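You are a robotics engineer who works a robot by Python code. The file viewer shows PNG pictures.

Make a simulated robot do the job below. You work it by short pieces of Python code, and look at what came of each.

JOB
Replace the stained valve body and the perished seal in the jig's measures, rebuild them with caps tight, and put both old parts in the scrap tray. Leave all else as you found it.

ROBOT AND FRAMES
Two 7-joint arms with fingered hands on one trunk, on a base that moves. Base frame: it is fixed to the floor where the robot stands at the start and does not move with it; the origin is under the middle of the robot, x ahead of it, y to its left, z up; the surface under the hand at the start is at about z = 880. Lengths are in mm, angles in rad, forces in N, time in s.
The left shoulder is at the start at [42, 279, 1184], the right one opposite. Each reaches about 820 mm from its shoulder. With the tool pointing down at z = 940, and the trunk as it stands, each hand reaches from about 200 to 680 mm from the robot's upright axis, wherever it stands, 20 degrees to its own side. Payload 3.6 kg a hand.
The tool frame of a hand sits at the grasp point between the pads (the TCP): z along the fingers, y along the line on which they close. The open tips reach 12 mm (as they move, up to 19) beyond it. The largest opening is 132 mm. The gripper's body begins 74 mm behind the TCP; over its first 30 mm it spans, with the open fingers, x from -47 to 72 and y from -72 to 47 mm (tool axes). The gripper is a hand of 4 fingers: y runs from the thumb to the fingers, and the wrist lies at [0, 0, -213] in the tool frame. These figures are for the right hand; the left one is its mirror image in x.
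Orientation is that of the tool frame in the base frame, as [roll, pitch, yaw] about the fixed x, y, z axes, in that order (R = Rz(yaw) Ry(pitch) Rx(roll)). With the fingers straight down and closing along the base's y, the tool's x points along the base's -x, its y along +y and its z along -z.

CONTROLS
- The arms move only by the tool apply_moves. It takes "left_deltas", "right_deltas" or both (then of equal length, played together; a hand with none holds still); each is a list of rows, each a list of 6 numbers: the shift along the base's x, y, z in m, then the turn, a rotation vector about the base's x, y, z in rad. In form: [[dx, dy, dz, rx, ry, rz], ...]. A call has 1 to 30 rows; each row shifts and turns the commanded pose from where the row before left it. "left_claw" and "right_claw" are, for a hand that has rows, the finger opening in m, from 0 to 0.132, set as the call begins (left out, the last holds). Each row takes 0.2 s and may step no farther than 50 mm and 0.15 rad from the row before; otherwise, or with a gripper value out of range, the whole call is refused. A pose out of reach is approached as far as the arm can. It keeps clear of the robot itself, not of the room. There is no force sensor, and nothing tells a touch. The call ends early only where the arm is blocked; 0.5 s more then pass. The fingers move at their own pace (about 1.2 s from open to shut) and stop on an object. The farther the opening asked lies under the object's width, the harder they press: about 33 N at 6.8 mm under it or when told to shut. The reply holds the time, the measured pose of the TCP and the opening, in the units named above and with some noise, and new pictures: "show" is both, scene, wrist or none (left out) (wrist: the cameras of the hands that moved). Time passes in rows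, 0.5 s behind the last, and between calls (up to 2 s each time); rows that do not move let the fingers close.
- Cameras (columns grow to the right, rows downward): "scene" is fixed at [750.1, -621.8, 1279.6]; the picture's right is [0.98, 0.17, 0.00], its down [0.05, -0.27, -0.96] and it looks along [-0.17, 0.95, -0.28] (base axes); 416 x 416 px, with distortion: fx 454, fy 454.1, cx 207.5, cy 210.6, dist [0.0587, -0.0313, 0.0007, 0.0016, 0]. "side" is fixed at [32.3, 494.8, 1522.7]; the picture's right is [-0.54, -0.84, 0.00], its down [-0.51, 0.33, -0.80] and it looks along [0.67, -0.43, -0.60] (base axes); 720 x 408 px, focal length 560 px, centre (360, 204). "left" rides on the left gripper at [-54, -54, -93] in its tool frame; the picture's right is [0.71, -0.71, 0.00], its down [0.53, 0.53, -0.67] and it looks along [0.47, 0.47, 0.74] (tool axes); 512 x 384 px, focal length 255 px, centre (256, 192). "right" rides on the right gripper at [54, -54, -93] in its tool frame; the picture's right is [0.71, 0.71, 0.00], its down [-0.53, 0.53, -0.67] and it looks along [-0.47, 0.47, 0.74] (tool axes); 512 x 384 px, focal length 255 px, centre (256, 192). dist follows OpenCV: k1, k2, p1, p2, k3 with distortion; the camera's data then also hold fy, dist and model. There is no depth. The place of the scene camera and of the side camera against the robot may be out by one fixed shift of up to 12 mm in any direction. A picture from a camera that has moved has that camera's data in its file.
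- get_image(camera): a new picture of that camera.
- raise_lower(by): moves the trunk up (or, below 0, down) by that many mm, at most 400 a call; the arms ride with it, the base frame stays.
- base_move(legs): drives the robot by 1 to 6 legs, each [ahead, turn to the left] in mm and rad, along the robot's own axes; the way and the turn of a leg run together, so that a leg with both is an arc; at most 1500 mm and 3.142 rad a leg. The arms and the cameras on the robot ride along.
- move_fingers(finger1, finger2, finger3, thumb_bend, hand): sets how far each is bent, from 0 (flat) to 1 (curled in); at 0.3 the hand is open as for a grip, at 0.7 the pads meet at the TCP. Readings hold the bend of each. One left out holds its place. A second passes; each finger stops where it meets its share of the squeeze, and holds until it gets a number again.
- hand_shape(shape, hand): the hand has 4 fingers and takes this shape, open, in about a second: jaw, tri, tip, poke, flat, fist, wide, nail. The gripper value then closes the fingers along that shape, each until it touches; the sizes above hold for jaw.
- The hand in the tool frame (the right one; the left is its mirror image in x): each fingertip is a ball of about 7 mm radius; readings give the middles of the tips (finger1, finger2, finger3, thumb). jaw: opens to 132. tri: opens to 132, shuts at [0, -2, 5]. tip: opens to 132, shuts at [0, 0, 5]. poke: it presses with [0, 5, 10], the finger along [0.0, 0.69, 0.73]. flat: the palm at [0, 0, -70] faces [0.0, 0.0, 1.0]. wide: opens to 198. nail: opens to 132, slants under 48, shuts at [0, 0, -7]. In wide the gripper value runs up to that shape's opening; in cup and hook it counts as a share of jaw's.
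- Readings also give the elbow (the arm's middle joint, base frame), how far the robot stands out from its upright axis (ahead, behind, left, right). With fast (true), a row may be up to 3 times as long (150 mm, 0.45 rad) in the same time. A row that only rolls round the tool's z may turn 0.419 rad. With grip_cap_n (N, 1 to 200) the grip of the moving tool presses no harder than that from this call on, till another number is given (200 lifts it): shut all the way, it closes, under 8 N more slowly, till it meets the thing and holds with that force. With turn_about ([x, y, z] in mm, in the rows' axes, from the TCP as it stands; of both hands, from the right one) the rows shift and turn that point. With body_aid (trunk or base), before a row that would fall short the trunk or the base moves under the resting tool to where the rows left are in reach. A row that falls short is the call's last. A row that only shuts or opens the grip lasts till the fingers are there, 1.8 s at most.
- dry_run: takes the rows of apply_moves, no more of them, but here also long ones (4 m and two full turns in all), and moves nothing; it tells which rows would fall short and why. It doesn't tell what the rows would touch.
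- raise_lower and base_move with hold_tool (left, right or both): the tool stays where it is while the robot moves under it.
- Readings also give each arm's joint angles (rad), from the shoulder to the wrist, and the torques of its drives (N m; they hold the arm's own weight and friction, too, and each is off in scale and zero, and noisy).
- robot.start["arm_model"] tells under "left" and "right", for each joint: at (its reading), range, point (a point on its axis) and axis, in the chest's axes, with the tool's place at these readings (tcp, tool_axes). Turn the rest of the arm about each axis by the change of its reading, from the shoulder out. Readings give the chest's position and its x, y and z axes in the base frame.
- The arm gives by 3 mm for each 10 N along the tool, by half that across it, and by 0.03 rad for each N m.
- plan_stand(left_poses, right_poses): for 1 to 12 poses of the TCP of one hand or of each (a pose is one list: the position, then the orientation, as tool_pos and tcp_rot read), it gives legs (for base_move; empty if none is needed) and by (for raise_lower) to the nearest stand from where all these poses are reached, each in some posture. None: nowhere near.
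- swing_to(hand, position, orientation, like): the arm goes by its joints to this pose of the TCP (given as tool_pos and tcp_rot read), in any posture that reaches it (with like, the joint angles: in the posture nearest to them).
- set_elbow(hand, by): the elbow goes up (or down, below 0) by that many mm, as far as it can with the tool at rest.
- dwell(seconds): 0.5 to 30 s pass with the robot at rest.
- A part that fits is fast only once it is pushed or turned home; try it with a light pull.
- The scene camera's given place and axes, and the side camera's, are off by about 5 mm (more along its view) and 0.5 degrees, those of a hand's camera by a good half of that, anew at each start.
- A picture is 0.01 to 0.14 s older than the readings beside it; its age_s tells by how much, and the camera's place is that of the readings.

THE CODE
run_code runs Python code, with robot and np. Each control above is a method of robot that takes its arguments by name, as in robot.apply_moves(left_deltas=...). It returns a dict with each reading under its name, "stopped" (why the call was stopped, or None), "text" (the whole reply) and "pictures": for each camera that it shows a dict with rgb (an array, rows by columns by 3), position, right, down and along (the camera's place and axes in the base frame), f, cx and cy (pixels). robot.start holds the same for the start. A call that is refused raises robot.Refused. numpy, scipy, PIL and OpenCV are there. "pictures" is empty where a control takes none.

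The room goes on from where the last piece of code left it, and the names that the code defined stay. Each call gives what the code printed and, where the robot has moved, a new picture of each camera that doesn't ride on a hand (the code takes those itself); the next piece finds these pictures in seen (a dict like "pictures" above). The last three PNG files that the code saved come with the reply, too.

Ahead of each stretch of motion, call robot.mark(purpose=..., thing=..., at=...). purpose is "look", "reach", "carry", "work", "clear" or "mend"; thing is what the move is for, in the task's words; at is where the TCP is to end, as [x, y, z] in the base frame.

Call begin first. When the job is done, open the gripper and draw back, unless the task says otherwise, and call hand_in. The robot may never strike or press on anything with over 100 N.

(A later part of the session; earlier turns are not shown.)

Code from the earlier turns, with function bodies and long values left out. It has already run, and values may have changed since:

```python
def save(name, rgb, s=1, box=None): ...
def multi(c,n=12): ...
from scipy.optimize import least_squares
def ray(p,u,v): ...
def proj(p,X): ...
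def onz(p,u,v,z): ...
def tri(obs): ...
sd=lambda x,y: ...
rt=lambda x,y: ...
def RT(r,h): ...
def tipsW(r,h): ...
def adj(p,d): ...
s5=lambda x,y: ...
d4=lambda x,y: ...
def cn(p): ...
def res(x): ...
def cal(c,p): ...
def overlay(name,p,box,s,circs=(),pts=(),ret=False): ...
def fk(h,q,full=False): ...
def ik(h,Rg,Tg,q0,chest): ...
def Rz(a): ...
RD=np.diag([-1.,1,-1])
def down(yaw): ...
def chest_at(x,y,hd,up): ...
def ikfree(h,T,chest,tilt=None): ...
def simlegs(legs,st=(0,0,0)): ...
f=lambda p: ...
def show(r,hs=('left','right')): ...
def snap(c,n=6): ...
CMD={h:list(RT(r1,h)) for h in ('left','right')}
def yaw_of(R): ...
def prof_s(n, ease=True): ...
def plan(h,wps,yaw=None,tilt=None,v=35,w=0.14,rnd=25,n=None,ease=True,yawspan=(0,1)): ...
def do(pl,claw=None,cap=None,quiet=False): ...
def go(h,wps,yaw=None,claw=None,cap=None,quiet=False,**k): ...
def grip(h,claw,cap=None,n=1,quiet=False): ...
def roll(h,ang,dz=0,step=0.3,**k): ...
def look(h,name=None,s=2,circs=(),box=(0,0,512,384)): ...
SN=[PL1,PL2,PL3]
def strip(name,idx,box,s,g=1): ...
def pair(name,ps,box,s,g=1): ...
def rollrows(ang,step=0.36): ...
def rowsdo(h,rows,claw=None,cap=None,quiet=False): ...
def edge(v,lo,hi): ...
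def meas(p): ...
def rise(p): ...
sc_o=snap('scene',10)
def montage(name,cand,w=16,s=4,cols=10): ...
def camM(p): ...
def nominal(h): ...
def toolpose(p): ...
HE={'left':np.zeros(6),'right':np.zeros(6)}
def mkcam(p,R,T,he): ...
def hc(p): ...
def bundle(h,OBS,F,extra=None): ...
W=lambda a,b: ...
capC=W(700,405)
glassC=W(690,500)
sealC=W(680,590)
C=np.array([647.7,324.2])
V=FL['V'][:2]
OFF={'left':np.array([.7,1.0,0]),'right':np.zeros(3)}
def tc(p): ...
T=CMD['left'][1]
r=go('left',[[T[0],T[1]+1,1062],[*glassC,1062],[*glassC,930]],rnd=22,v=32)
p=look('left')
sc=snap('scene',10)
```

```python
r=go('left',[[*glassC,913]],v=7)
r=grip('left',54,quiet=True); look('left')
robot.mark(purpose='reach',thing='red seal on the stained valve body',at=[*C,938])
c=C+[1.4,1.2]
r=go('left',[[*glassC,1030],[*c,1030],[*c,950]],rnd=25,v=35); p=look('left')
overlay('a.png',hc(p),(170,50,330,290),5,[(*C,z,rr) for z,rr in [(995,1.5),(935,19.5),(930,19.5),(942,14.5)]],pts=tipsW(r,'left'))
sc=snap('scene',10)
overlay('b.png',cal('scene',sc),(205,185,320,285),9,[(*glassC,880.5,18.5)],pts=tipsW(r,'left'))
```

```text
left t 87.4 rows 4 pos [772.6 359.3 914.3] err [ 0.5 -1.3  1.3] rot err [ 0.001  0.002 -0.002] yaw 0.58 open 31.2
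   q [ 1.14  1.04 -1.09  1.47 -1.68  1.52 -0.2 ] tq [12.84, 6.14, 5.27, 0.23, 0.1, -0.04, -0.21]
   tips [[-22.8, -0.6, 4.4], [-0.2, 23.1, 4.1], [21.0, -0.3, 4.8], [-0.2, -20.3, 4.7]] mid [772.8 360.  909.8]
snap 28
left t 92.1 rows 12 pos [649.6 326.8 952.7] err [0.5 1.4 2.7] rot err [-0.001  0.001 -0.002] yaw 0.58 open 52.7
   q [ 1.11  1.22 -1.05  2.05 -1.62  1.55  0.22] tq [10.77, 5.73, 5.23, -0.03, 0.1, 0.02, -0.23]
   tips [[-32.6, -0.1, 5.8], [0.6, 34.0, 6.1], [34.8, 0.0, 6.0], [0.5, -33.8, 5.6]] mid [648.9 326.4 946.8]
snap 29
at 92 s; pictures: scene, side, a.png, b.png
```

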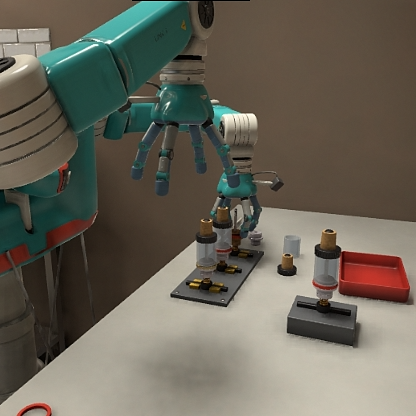

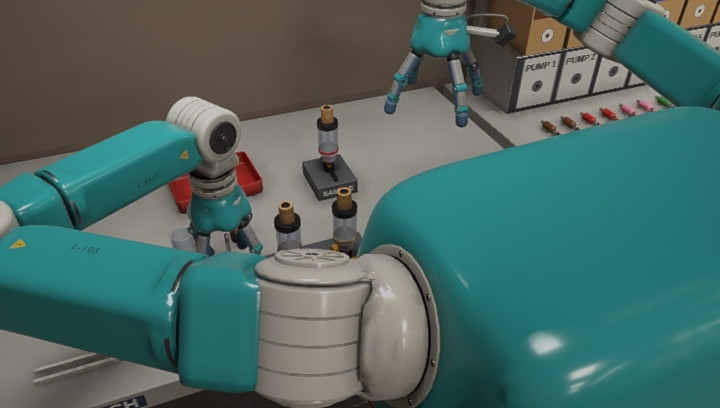

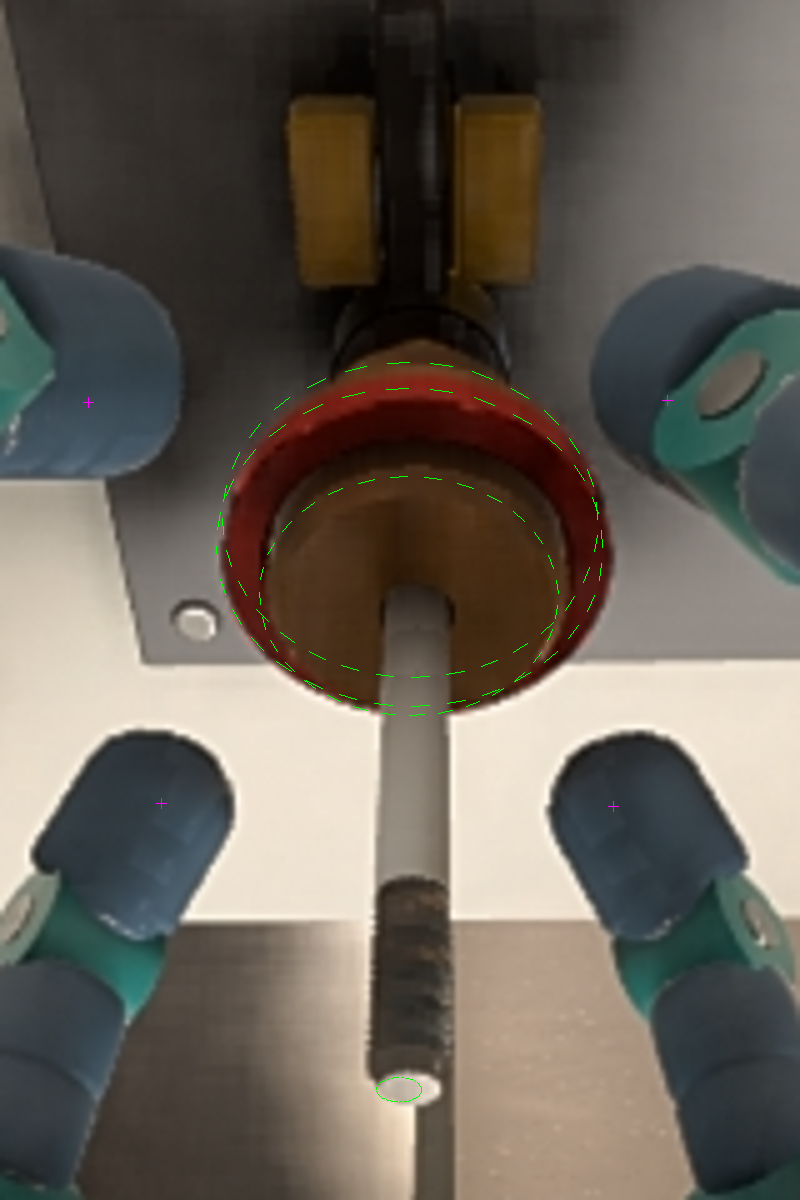

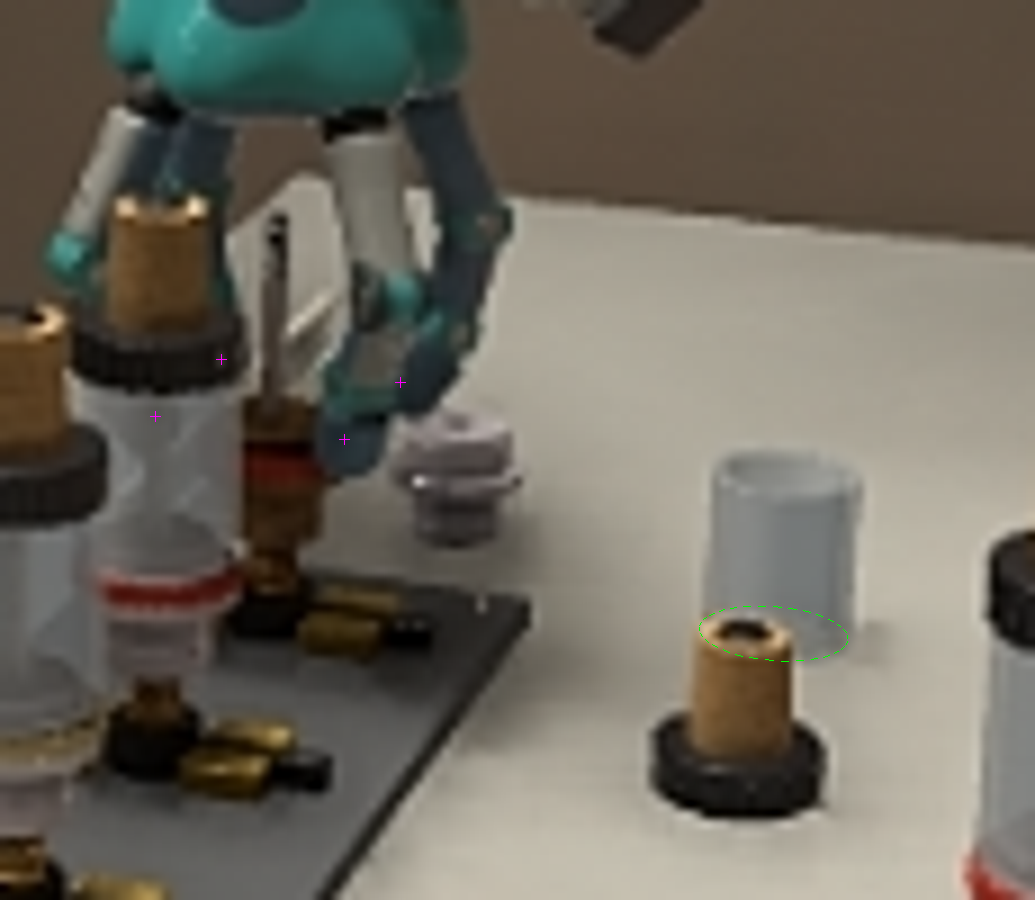

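```python
r=go('left',[[647.6,324.0,936.3]],v=7); look('left')
r=grip('left',25,cap=8); look('left')
robot.mark(purpose='carry',thing='red seal',at=[*sealC,893])
r=rowsdo('left',[[0,0,.003,0,0,0]]*2); look('left')
strip('a.png',[30,31,32],(180,70,320,290),3.5,.7)
sc2=snap('scene',10); meas(sc2)
pair('b.png',[sc,sc2],(215,195,270,265),12,.7)
```

```text
left t 93.0 rows 2 pos [647.3 322.7 937.6] err [-0.3 -1.3  1.3] rot err [-0.001  0.001 -0.002] yaw 0.58 open 52.7
   q [ 1.09  1.2  -1.06  2.05 -1.66  1.53  0.22] tq [9.82, 5.11, 4.78, 0.15, 0.0, -0.09, -0.24]
   tips [[-32.6, -0.1, 5.8], [0.6, 34.0, 6.1], [34.8, 0.0, 6.0], [0.5, -33.8, 5.6]] mid [646.6 322.3 931.7]
snap 30
left t 94.0 rows 1 pos [647.3 322.4 937.5] err [-0.3 -1.6  1.2] rot err [-0.001  0.001 -0.002] yaw 0.58 open 34.6
   q [ 1.09  1.2  -1.06  2.05 -1.66  1.53  0.23] tq [10.47, 5.5, 5.03, 0.2, 0.06, 0.0, -0.17]
   tips [[-21.8, 0.1, 5.2], [-0.1, 23.7, 5.5], [23.2, 0.4, 4.6], [0.0, -23.4, 4.9]] mid [646.9 322.4 932.5]
snap 31
left t 94.8 rows 2 pos [647.3 322.2 944.9] err [-0.3 -1.8  2.6] rot err [ 0.001  0.002 -0.002] yaw 0.58 open 34.4
   q [ 1.1   1.2  -1.06  2.05 -1.64  1.54  0.23] tq [10.8, 5.93, 5.23, 0.25, 0.12, -0.01, -0.16]
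   tips [[-21.8, 0.1, 5.2], [-0.1, 23.7, 5.5], [23.2, 0.4, 4.6], [0.0, -23.4, 4.9]] mid [646.9 322.2 939.9]
snap 32
code23:13: RuntimeWarning: invalid value encountered in scalar divide
  print('cap',cap,'seal',round(228+(w*np.arange(13)).sum()/w.sum(),2),'bar',I[248:262,249:252].mean((1,2)).round())
cap 217.95 seal nan bar [81. 68. 38. 43. 43. 24. 23.  1.  1. 16. 30. 34. 37. 44.]
at 95 s; pictures: scene, side, a.png, b.png
```

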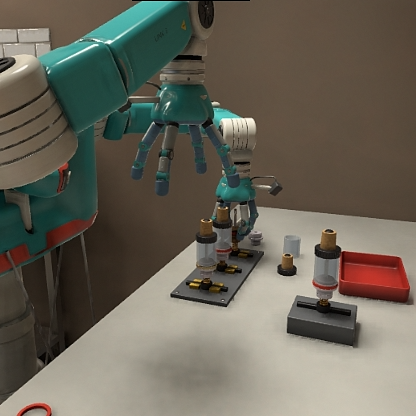

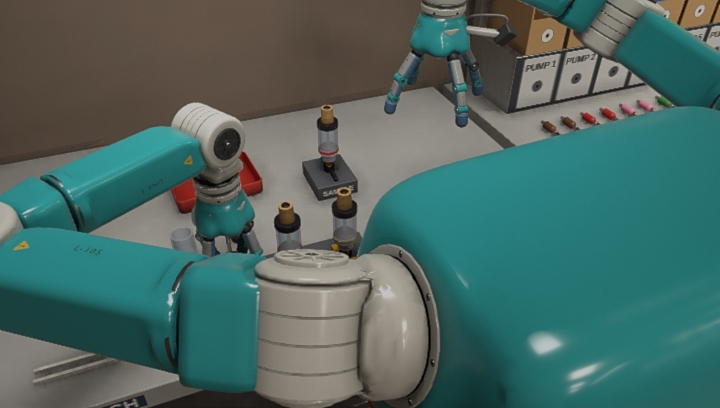

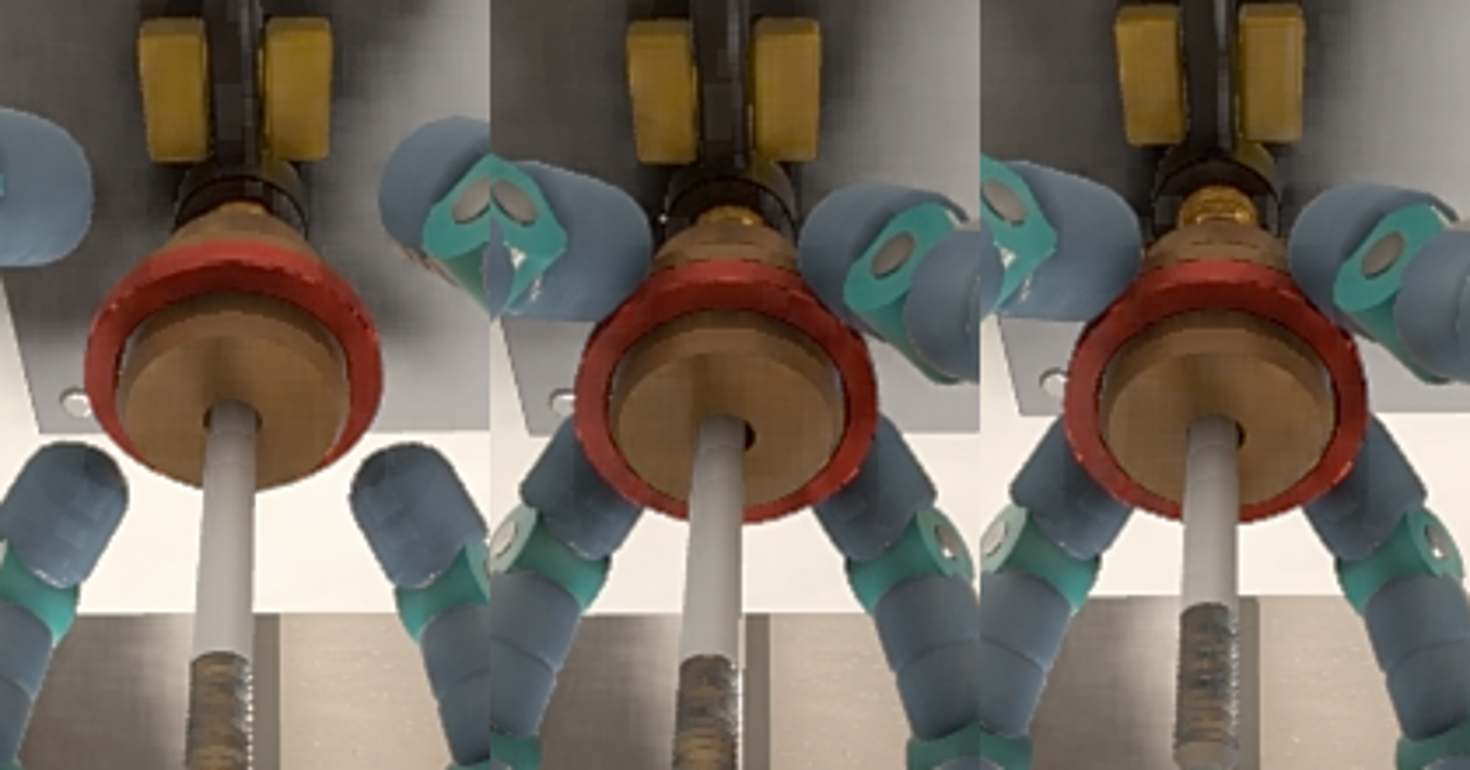

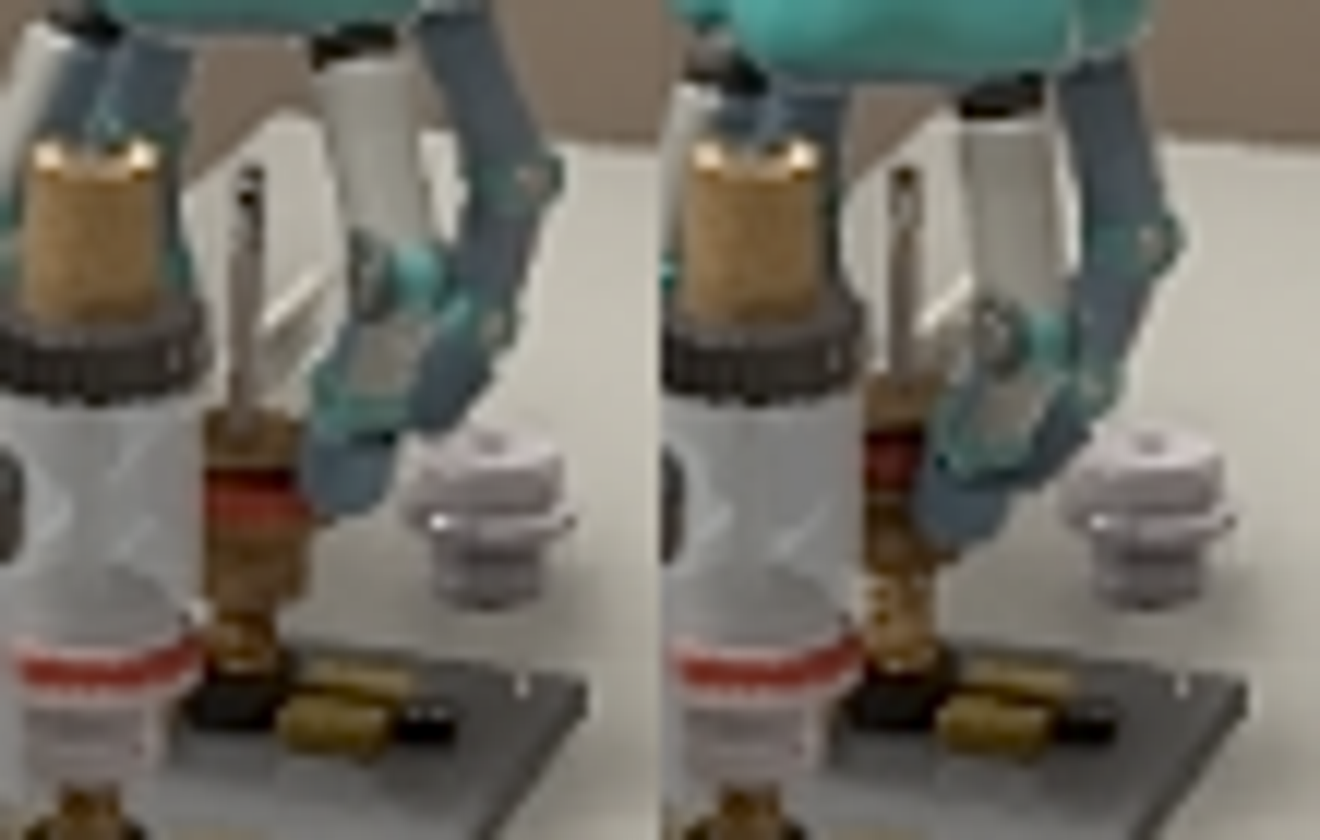

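```python
def fitcirc(cam,uv,z=None,r=None,x0=(0,0,0,19)):
    """horizontal circle through picture points; give z or r"""
    def un(x): return (x[0],x[1],z,x[2]) if z is not None and r is None else (x[0],x[1],x[2],r) if z is None else (x[0],x[1],z,r)
    def f(x):
        a,b,zz,rr=un(x); return [np.hypot(*(onz(cam,u,v,zz)[:2]-(a,b)))-rr for u,v in uv]
    ini=[x0[0],x0[1]]+([x0[3]] if r is None else [x0[2]] if z is None else [])
    o=least_squares(f,ini); return np.round(un(o.x),2),round(float(np.std(o.fun)),2)
p=SN[30];R,T=toolpose(p);print(T)
overlay('a.png',hc(p),(190,110,310,230),9,[(*C,937.3,19.5),(*C,932,19.5),(*C,943,14,(255,255,0)),(*C,943,3.5,(255,255,0)),(*C,937.3,15.3,(0,255,255))])
p=SN[31];R,T=toolpose(p);print(T)
overlay('b.png',hc(p),(190,110,310,230),9,[(*C,937.3,19.5),(*C,932,19.5),(*C,943,14,(255,255,0)),(*C,943,3.5,(255,255,0))])
overlay('c.png',hc(SN[5]),(360,0,450,85),11,[(*V,909.3,14),(*V,909.3,3.5),(*V,899,18,(255,255,0)),(*V,896,18,(255,255,0)),(*V,899,15,(0,255,255))])
```

```text
[646.87400334 322.94504787 937.91913379]
[646.8568299  322.65495481 937.78460913]
at 95 s; pictures: a.png, b.png, c.png
```

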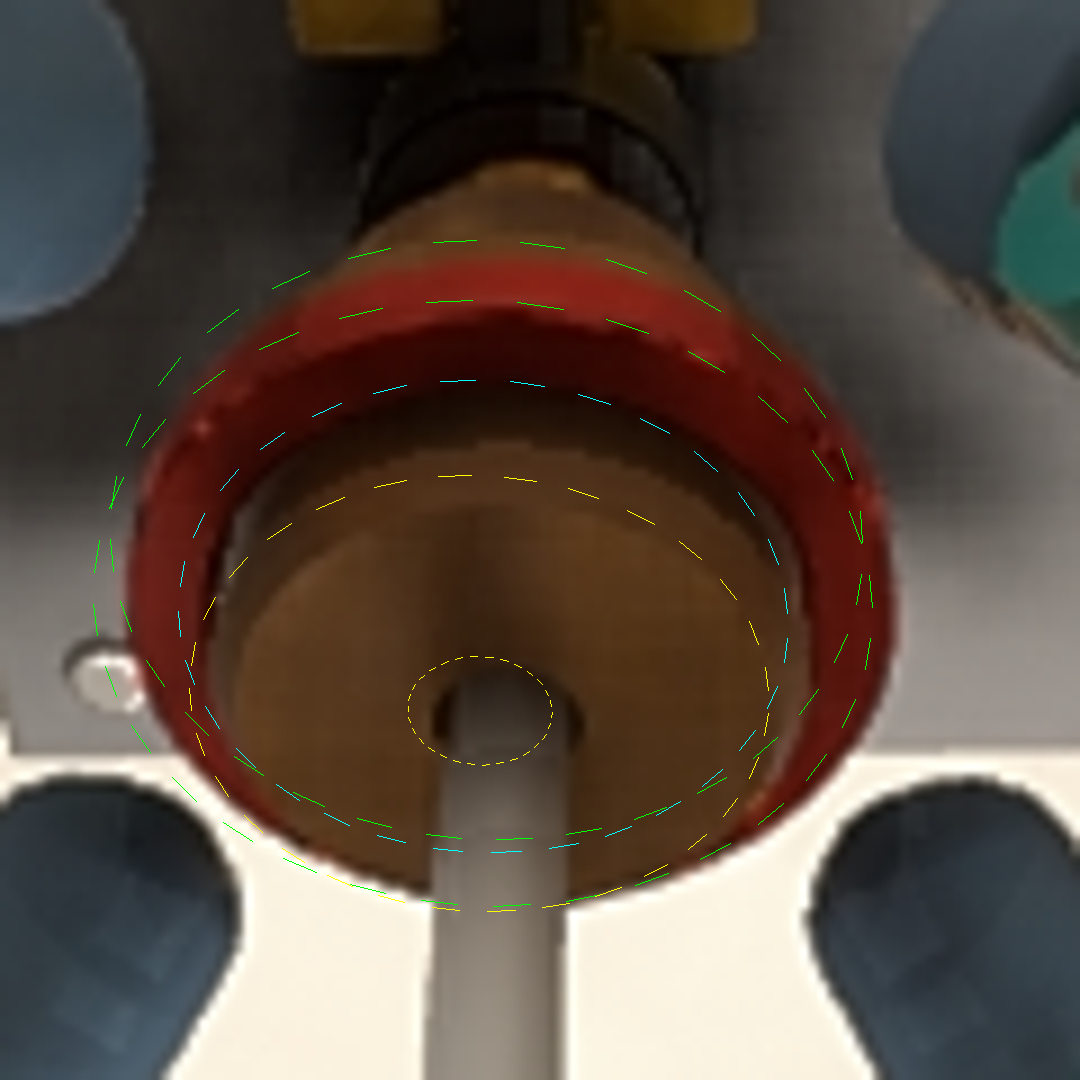

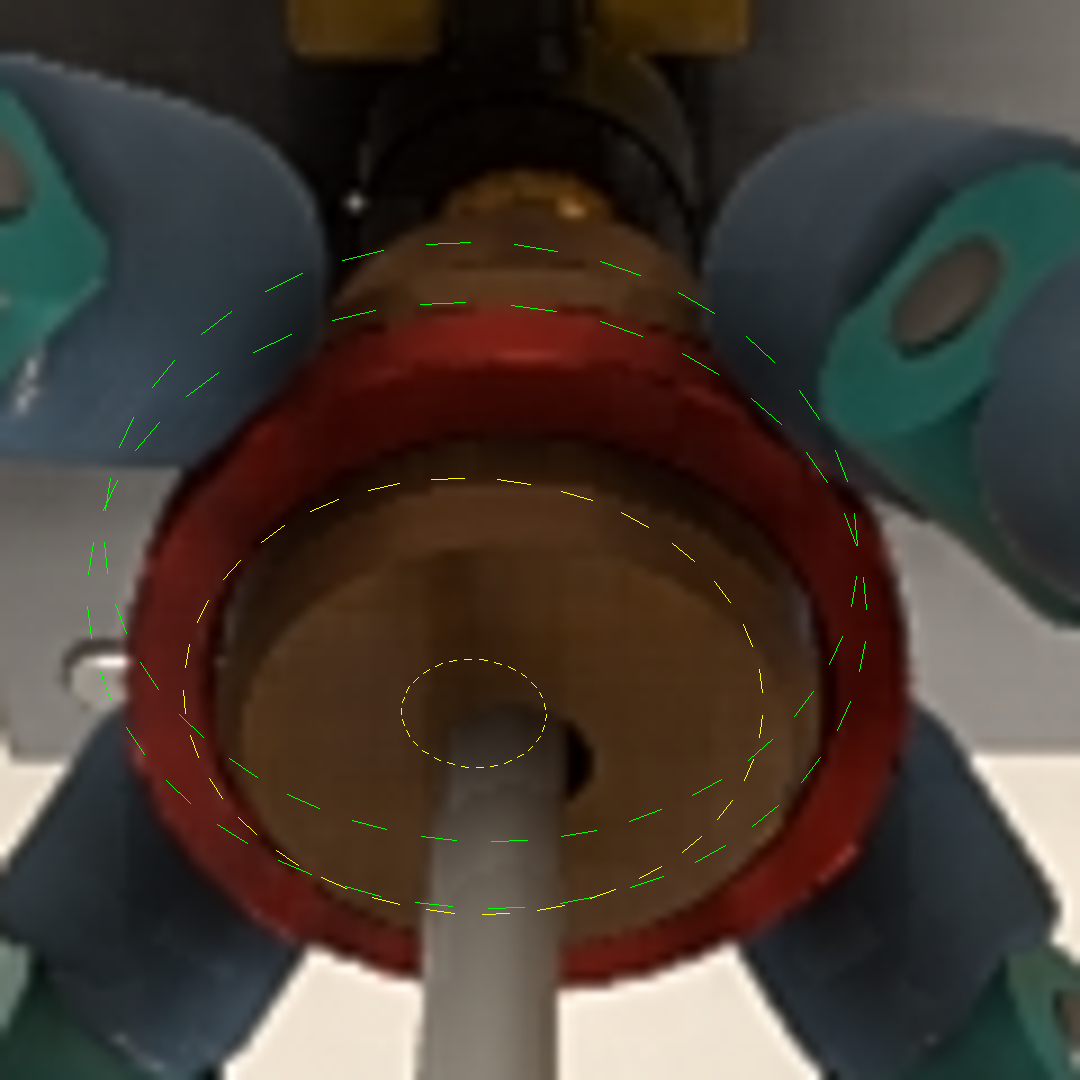

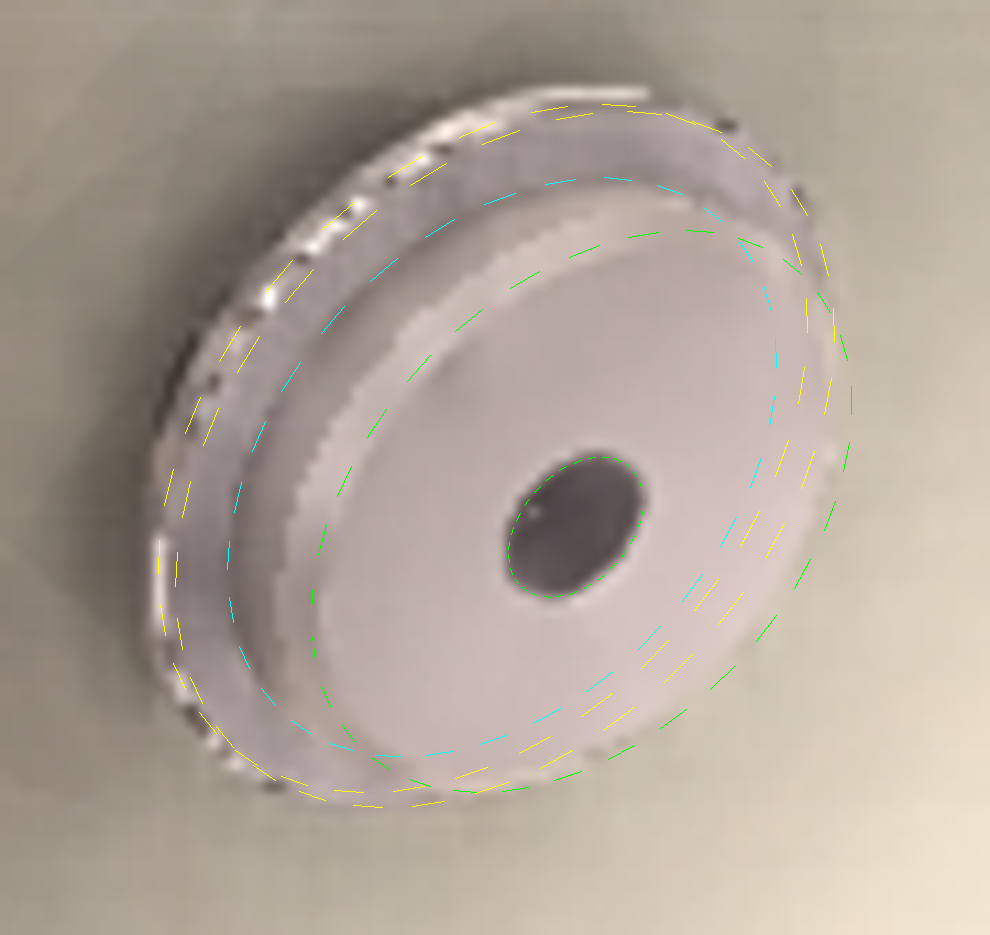

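```python
robot.mark(purpose='mend',thing='red seal on the stained valve body',at=[*C,944])
r=go('left',[[647.6,324.0,936.3]],n=2,quiet=True)
r=grip('left',48,quiet=True)
r=go('left',[[647.6,324.3,942.5]],n=2); look('left')
r=grip('left',25,cap=5); look('left')
strip('a.png',[30,33,34],(180,70,320,290),3.5,.7)
sc2=snap('scene',10)
pair('b.png',[sc,sc2],(215,195,270,265),12,.7)
```

```text
left t 97.4 rows 2 pos [646.9 321.5 944.4] err [-0.7 -2.8  1.9] rot err [ 0.001  0.002 -0.002] yaw 0.58 open 47.4
   q [ 1.09  1.2  -1.05  2.06 -1.64  1.54  0.23] tq [10.48, 6.0, 5.07, 0.37, 0.07, 0.01, -0.16]
   tips [[-29.8, -0.2, 5.2], [0.2, 30.8, 5.0], [30.4, 0.9, 5.2], [0.2, -30.6, 4.6]] mid [646.6 321.6 939.4]
snap 33
left t 98.7 rows 1 pos [645.4 323.6 944.3] err [-2.2 -0.7  1.8] rot err [-0.001  0.001 -0.002] yaw 0.58 open 38.2
   q [ 1.09  1.21 -1.05  2.06 -1.64  1.54  0.23] tq [10.38, 5.72, 4.77, 0.38, 0.12, -0.01, -0.16]
   tips [[-24.0, -0.3, 4.6], [-0.6, 23.3, 3.9], [23.7, 0.2, 4.9], [1.2, -25.1, 4.7]] mid [645.6 323.2 939.8]
snap 34
at 99 s; pictures: scene, side, a.png, b.png
```

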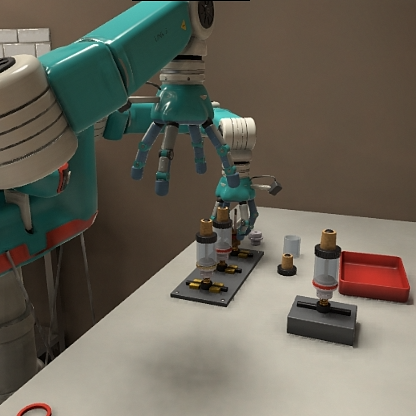

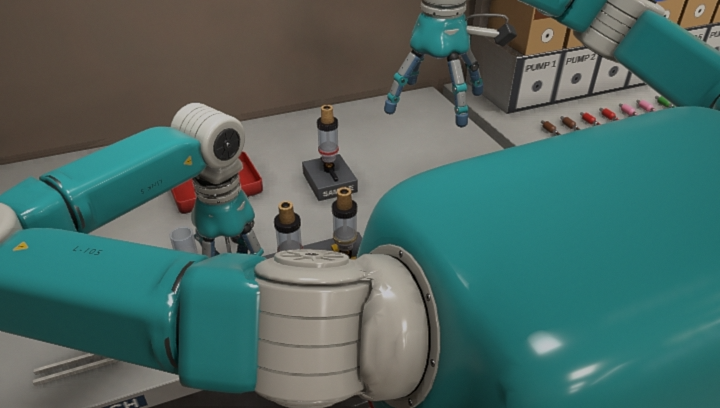

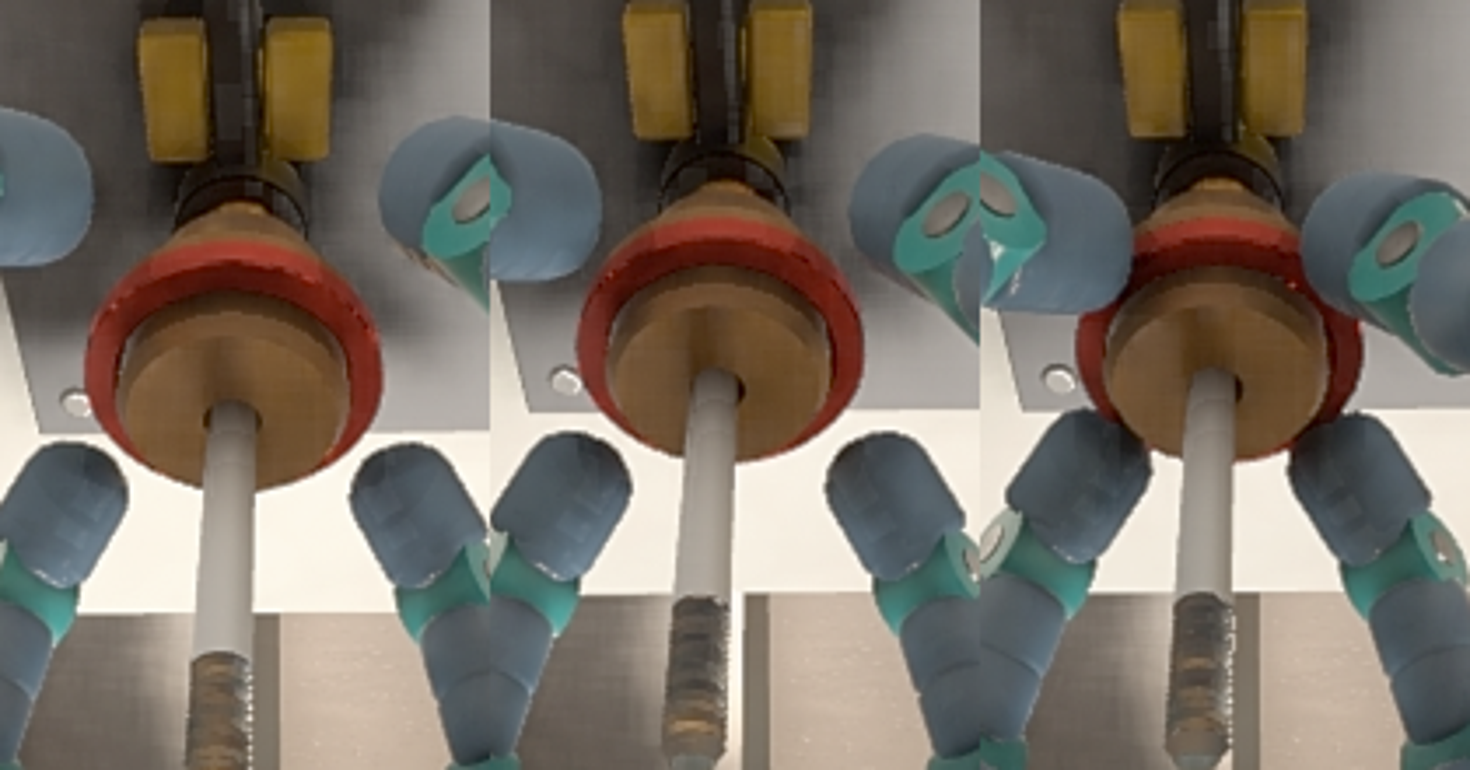

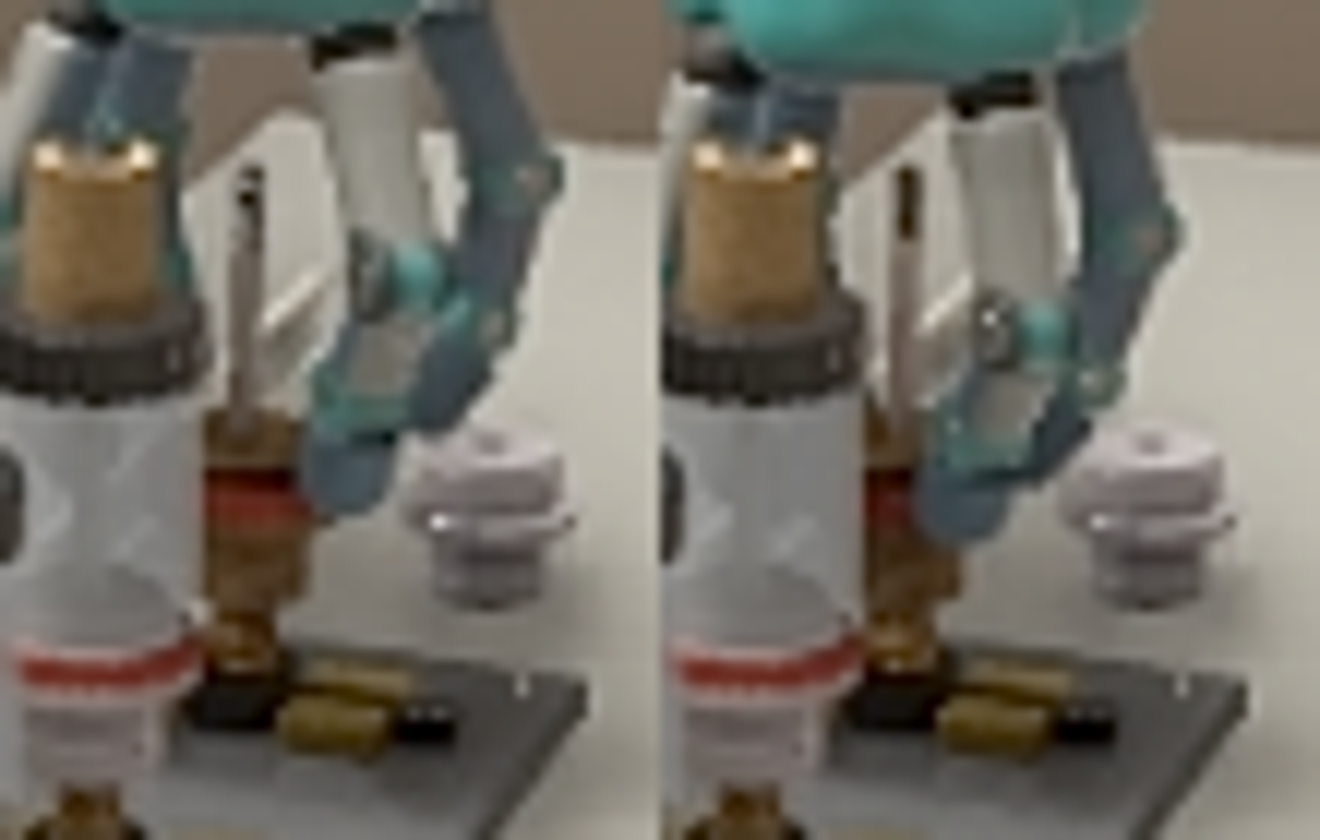

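```python
robot.mark(purpose='carry',thing='red seal',at=[*sealC,893])
r=rowsdo('left',[[0,0,.003,0,0,0]]*2); look('left')
strip('a.png',[34,35],(180,70,320,290),5,.7)
sc3=snap('scene',10)
pair('b.png',[sc2,sc3],(215,195,270,265),12,.7)
```

```text
left t 99.6 rows 2 pos [646.4 322.9 950.8] err [-1.2 -1.4  2.3] rot err [-0.001  0.001 -0.002] yaw 0.58 open 35.2
   q [ 1.1   1.21 -1.04  2.06 -1.63  1.56  0.23] tq [10.59, 5.75, 5.03, 0.07, 0.08, -0.05, -0.2]
   tips [[-21.6, -0.4, 3.9], [-0.3, 22.5, 4.2], [21.7, -0.2, 3.9], [0.6, -21.8, 3.6]] mid [646.3 322.9 946.9]
snap 35
at 100 s; pictures: scene, side, a.png, b.png
```

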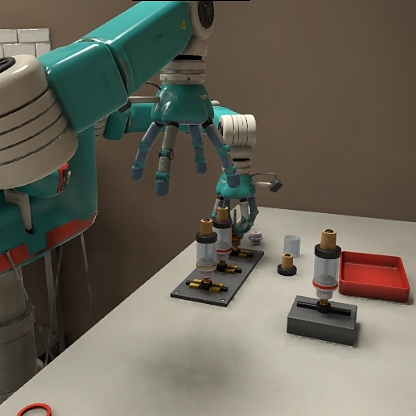

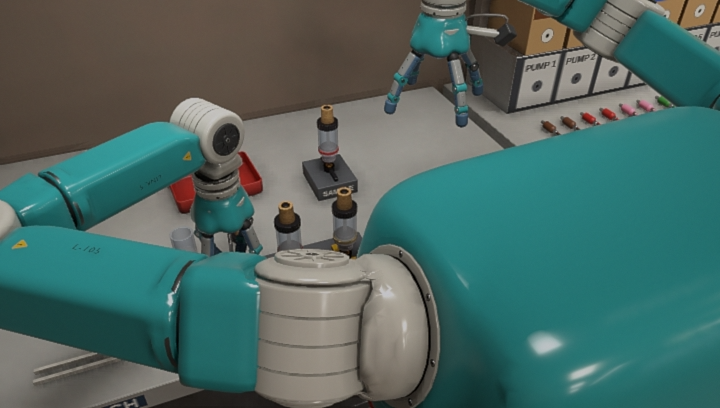

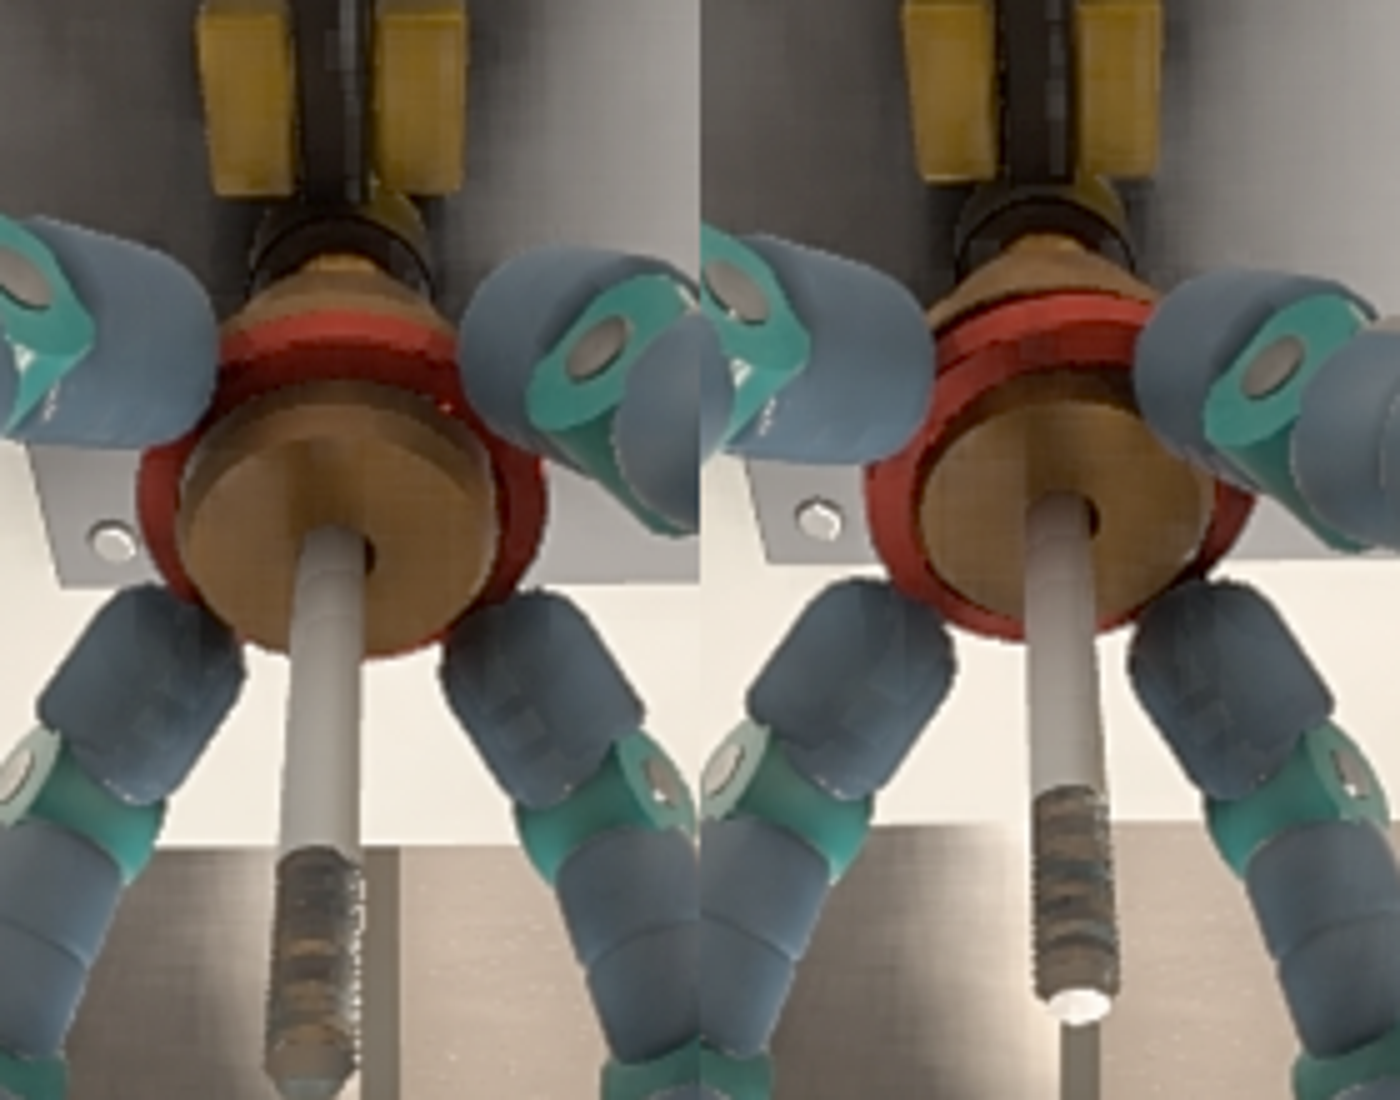

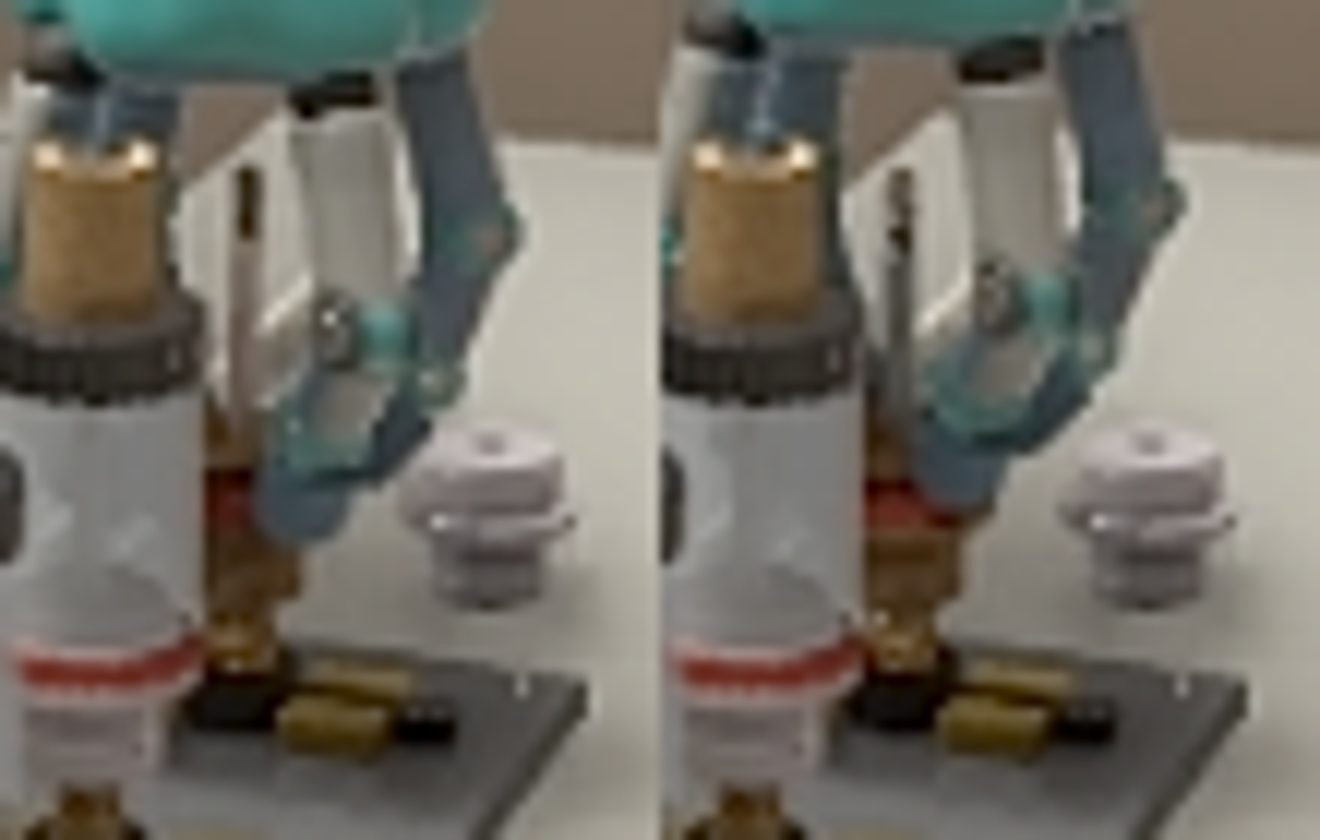

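```python
robot.mark(purpose='mend',thing='red seal on the stained valve body',at=[*C,941])
r=grip('left',48,quiet=True)
r=go('left',[[647.6,324.6,939.3]],n=3); look('left')
strip('a.png',[30,33,36],(180,70,320,290),3.5,.7)
print(toolpose(SN[-1])[1])
```

```text
left t 101.6 rows 3 pos [646.9 324.3 939.4] err [-0.7 -0.3  0.1] rot err [ 0.001  0.002 -0.002] yaw 0.58 open 47.9
   q [ 1.09  1.2  -1.06  2.05 -1.65  1.54  0.23] tq [10.33, 5.19, 4.86, 0.31, 0.01, -0.07, -0.18]
   tips [[-31.0, 0.7, 5.0], [-0.2, 30.5, 5.0], [31.2, -0.8, 4.4], [0.3, -30.9, 5.1]] mid [646.9 324.2 934.5]
snap 36
[646.82776879 323.93382371 939.60208734]
at 102 s; pictures: scene, side, a.png
```

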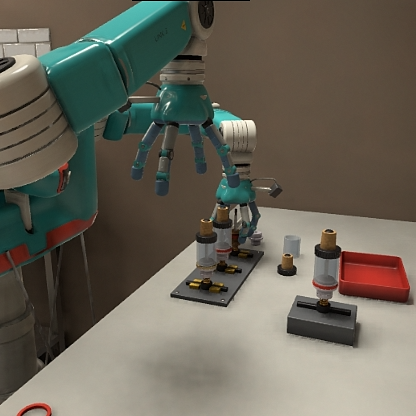

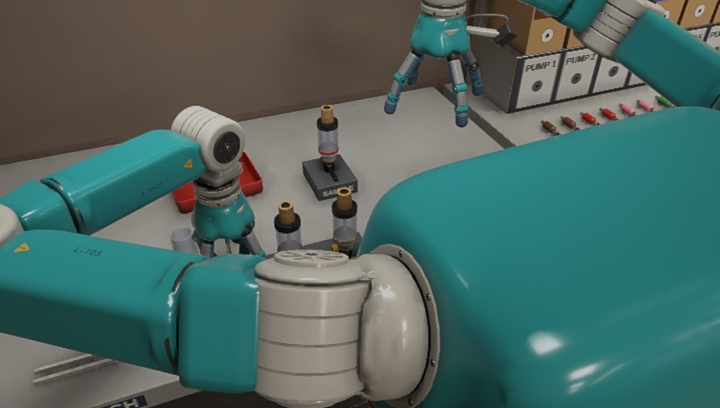

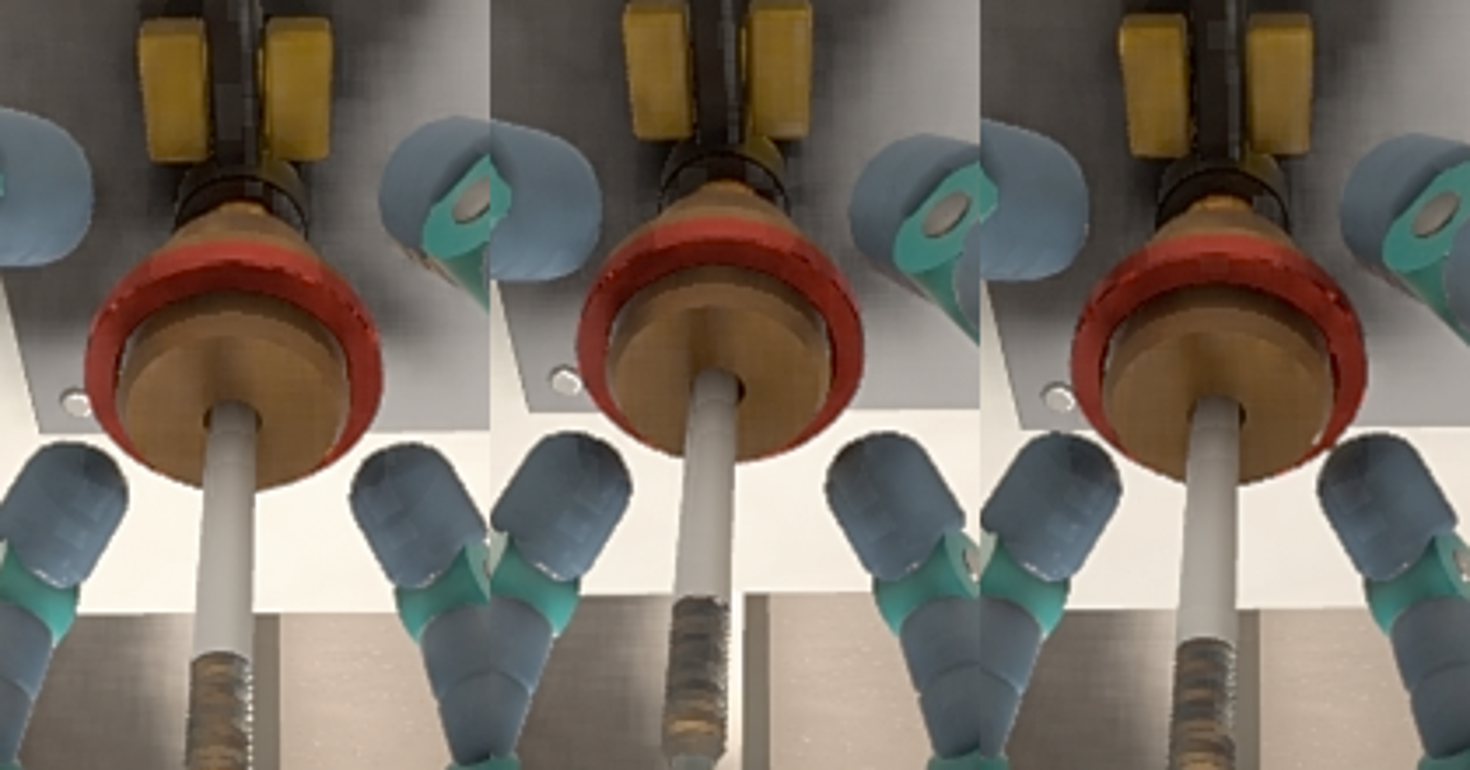

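```python
r=go('left',[[647.6,324.6,940.4]],n=1); p=look('left'); print(toolpose(p)[1])
def sealrow(p,lo=120,hi=150):
    I=p['rgb'].astype(float); c=I[:,245:251].mean(1); red=(c[:,0]-c[:,1])/(c[:,0]+10)
    for k in range(lo,hi):
        if red[k]<.48<=red[k+1]: return round(k+.5+(.48-red[k])/(red[k+1]-red[k]),2)
print([sealrow(SN[i]) for i in (30,33,36,37)])
```

```text
left t 102.1 rows 1 pos [646.7 323.3 942.8] err [-0.9 -1.3  2.4] rot err [ 0.001  0.002 -0.002] yaw 0.58 open 47.9
   q [ 1.09  1.2  -1.06  2.05 -1.65  1.54  0.23] tq [10.65, 6.11, 5.05, 0.43, 0.1, 0.02, -0.18]
   tips [[-31.0, 0.7, 5.0], [-0.2, 30.5, 5.0], [31.2, -0.8, 4.4], [0.3, -30.9, 5.1]] mid [646.7 323.2 937.9]
snap 37
[646.15197975 322.96626026 942.29744762]
[np.float64(126.43), np.float64(131.73), np.float64(125.37), np.float64(133.71)]
at 102 s; pictures: scene, side
```

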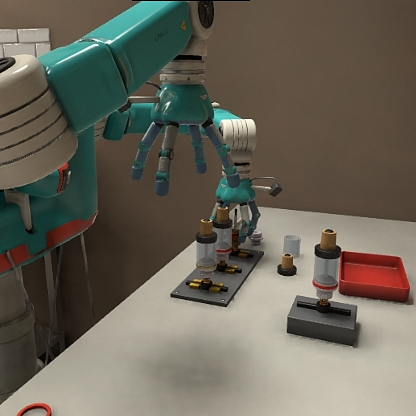

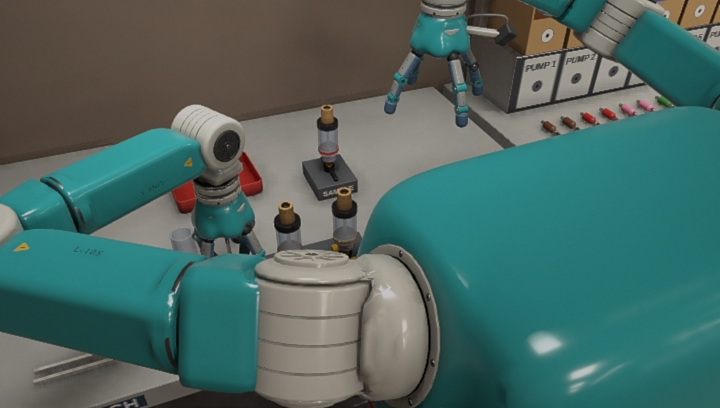

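```python
def sealedge(p,lo=120,hi=160):
    I=p['rgb'].astype(float); c=I[:,245:251].mean(1); red=(c[:,0]-c[:,1])/(c[:,0]+10)
    k=lo+np.argmax(np.convolve(red[lo:hi]>.55,np.ones(5),'valid')>=5)
    return round(k-.5+(.5-red[k-1])/(red[k]-red[k-1]),2)
print([sealedge(SN[i]) for i in (30,33,36,37)])
strip('a.png',[30,36,37,33],(195,115,300,220),3.5,.7)
for i in range(29,38): print(i,toolpose(SN[i])[1].round(1),SN[i]['r']['left_joint angles'],SN[i]['r']['chest position'])
```

```text
[np.float64(138.52), np.float64(131.88), np.float64(136.8), np.float64(133.84)]
29 [649.4 326.  952.3] [1.108, 1.216, -1.047, 2.051, -1.621, 1.553, 0.216] [211.1, 101.6, 1175.4]
30 [646.9 322.9 937.9] [1.086, 1.201, -1.063, 2.051, -1.655, 1.534, 0.225] [211.1, 101.5, 1175.4]
31 [646.9 322.7 937.8] [1.086, 1.199, -1.063, 2.051, -1.655, 1.534, 0.227] [211.1, 101.6, 1175.4]
32 [647.3 322.5 944.4] [1.096, 1.203, -1.056, 2.054, -1.642, 1.545, 0.229] [211.2, 101.6, 1175.4]
33 [646.4 321.7 944.4] [1.094, 1.203, -1.054, 2.058, -1.642, 1.545, 0.232] [211.1, 101.6, 1175.4]
34 [645.3 323.4 944.4] [1.093, 1.206, -1.054, 2.059, -1.641, 1.545, 0.23] [211.1, 101.6, 1175.4]
35 [647.  323.3 950.6] [1.105, 1.208, -1.045, 2.058, -1.628, 1.555, 0.23] [211.1, 101.6, 1175.4]
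36 [646.8 323.9 939.6] [1.086, 1.201, -1.058, 2.053, -1.653, 1.538, 0.227] [211.2, 101.6, 1175.4]
37 [646.2 323.  942.3] [1.087, 1.203, -1.056, 2.054, -1.648, 1.541, 0.227] [211.1, 101.5, 1175.4]
at 102 s; pictures: a.png
```

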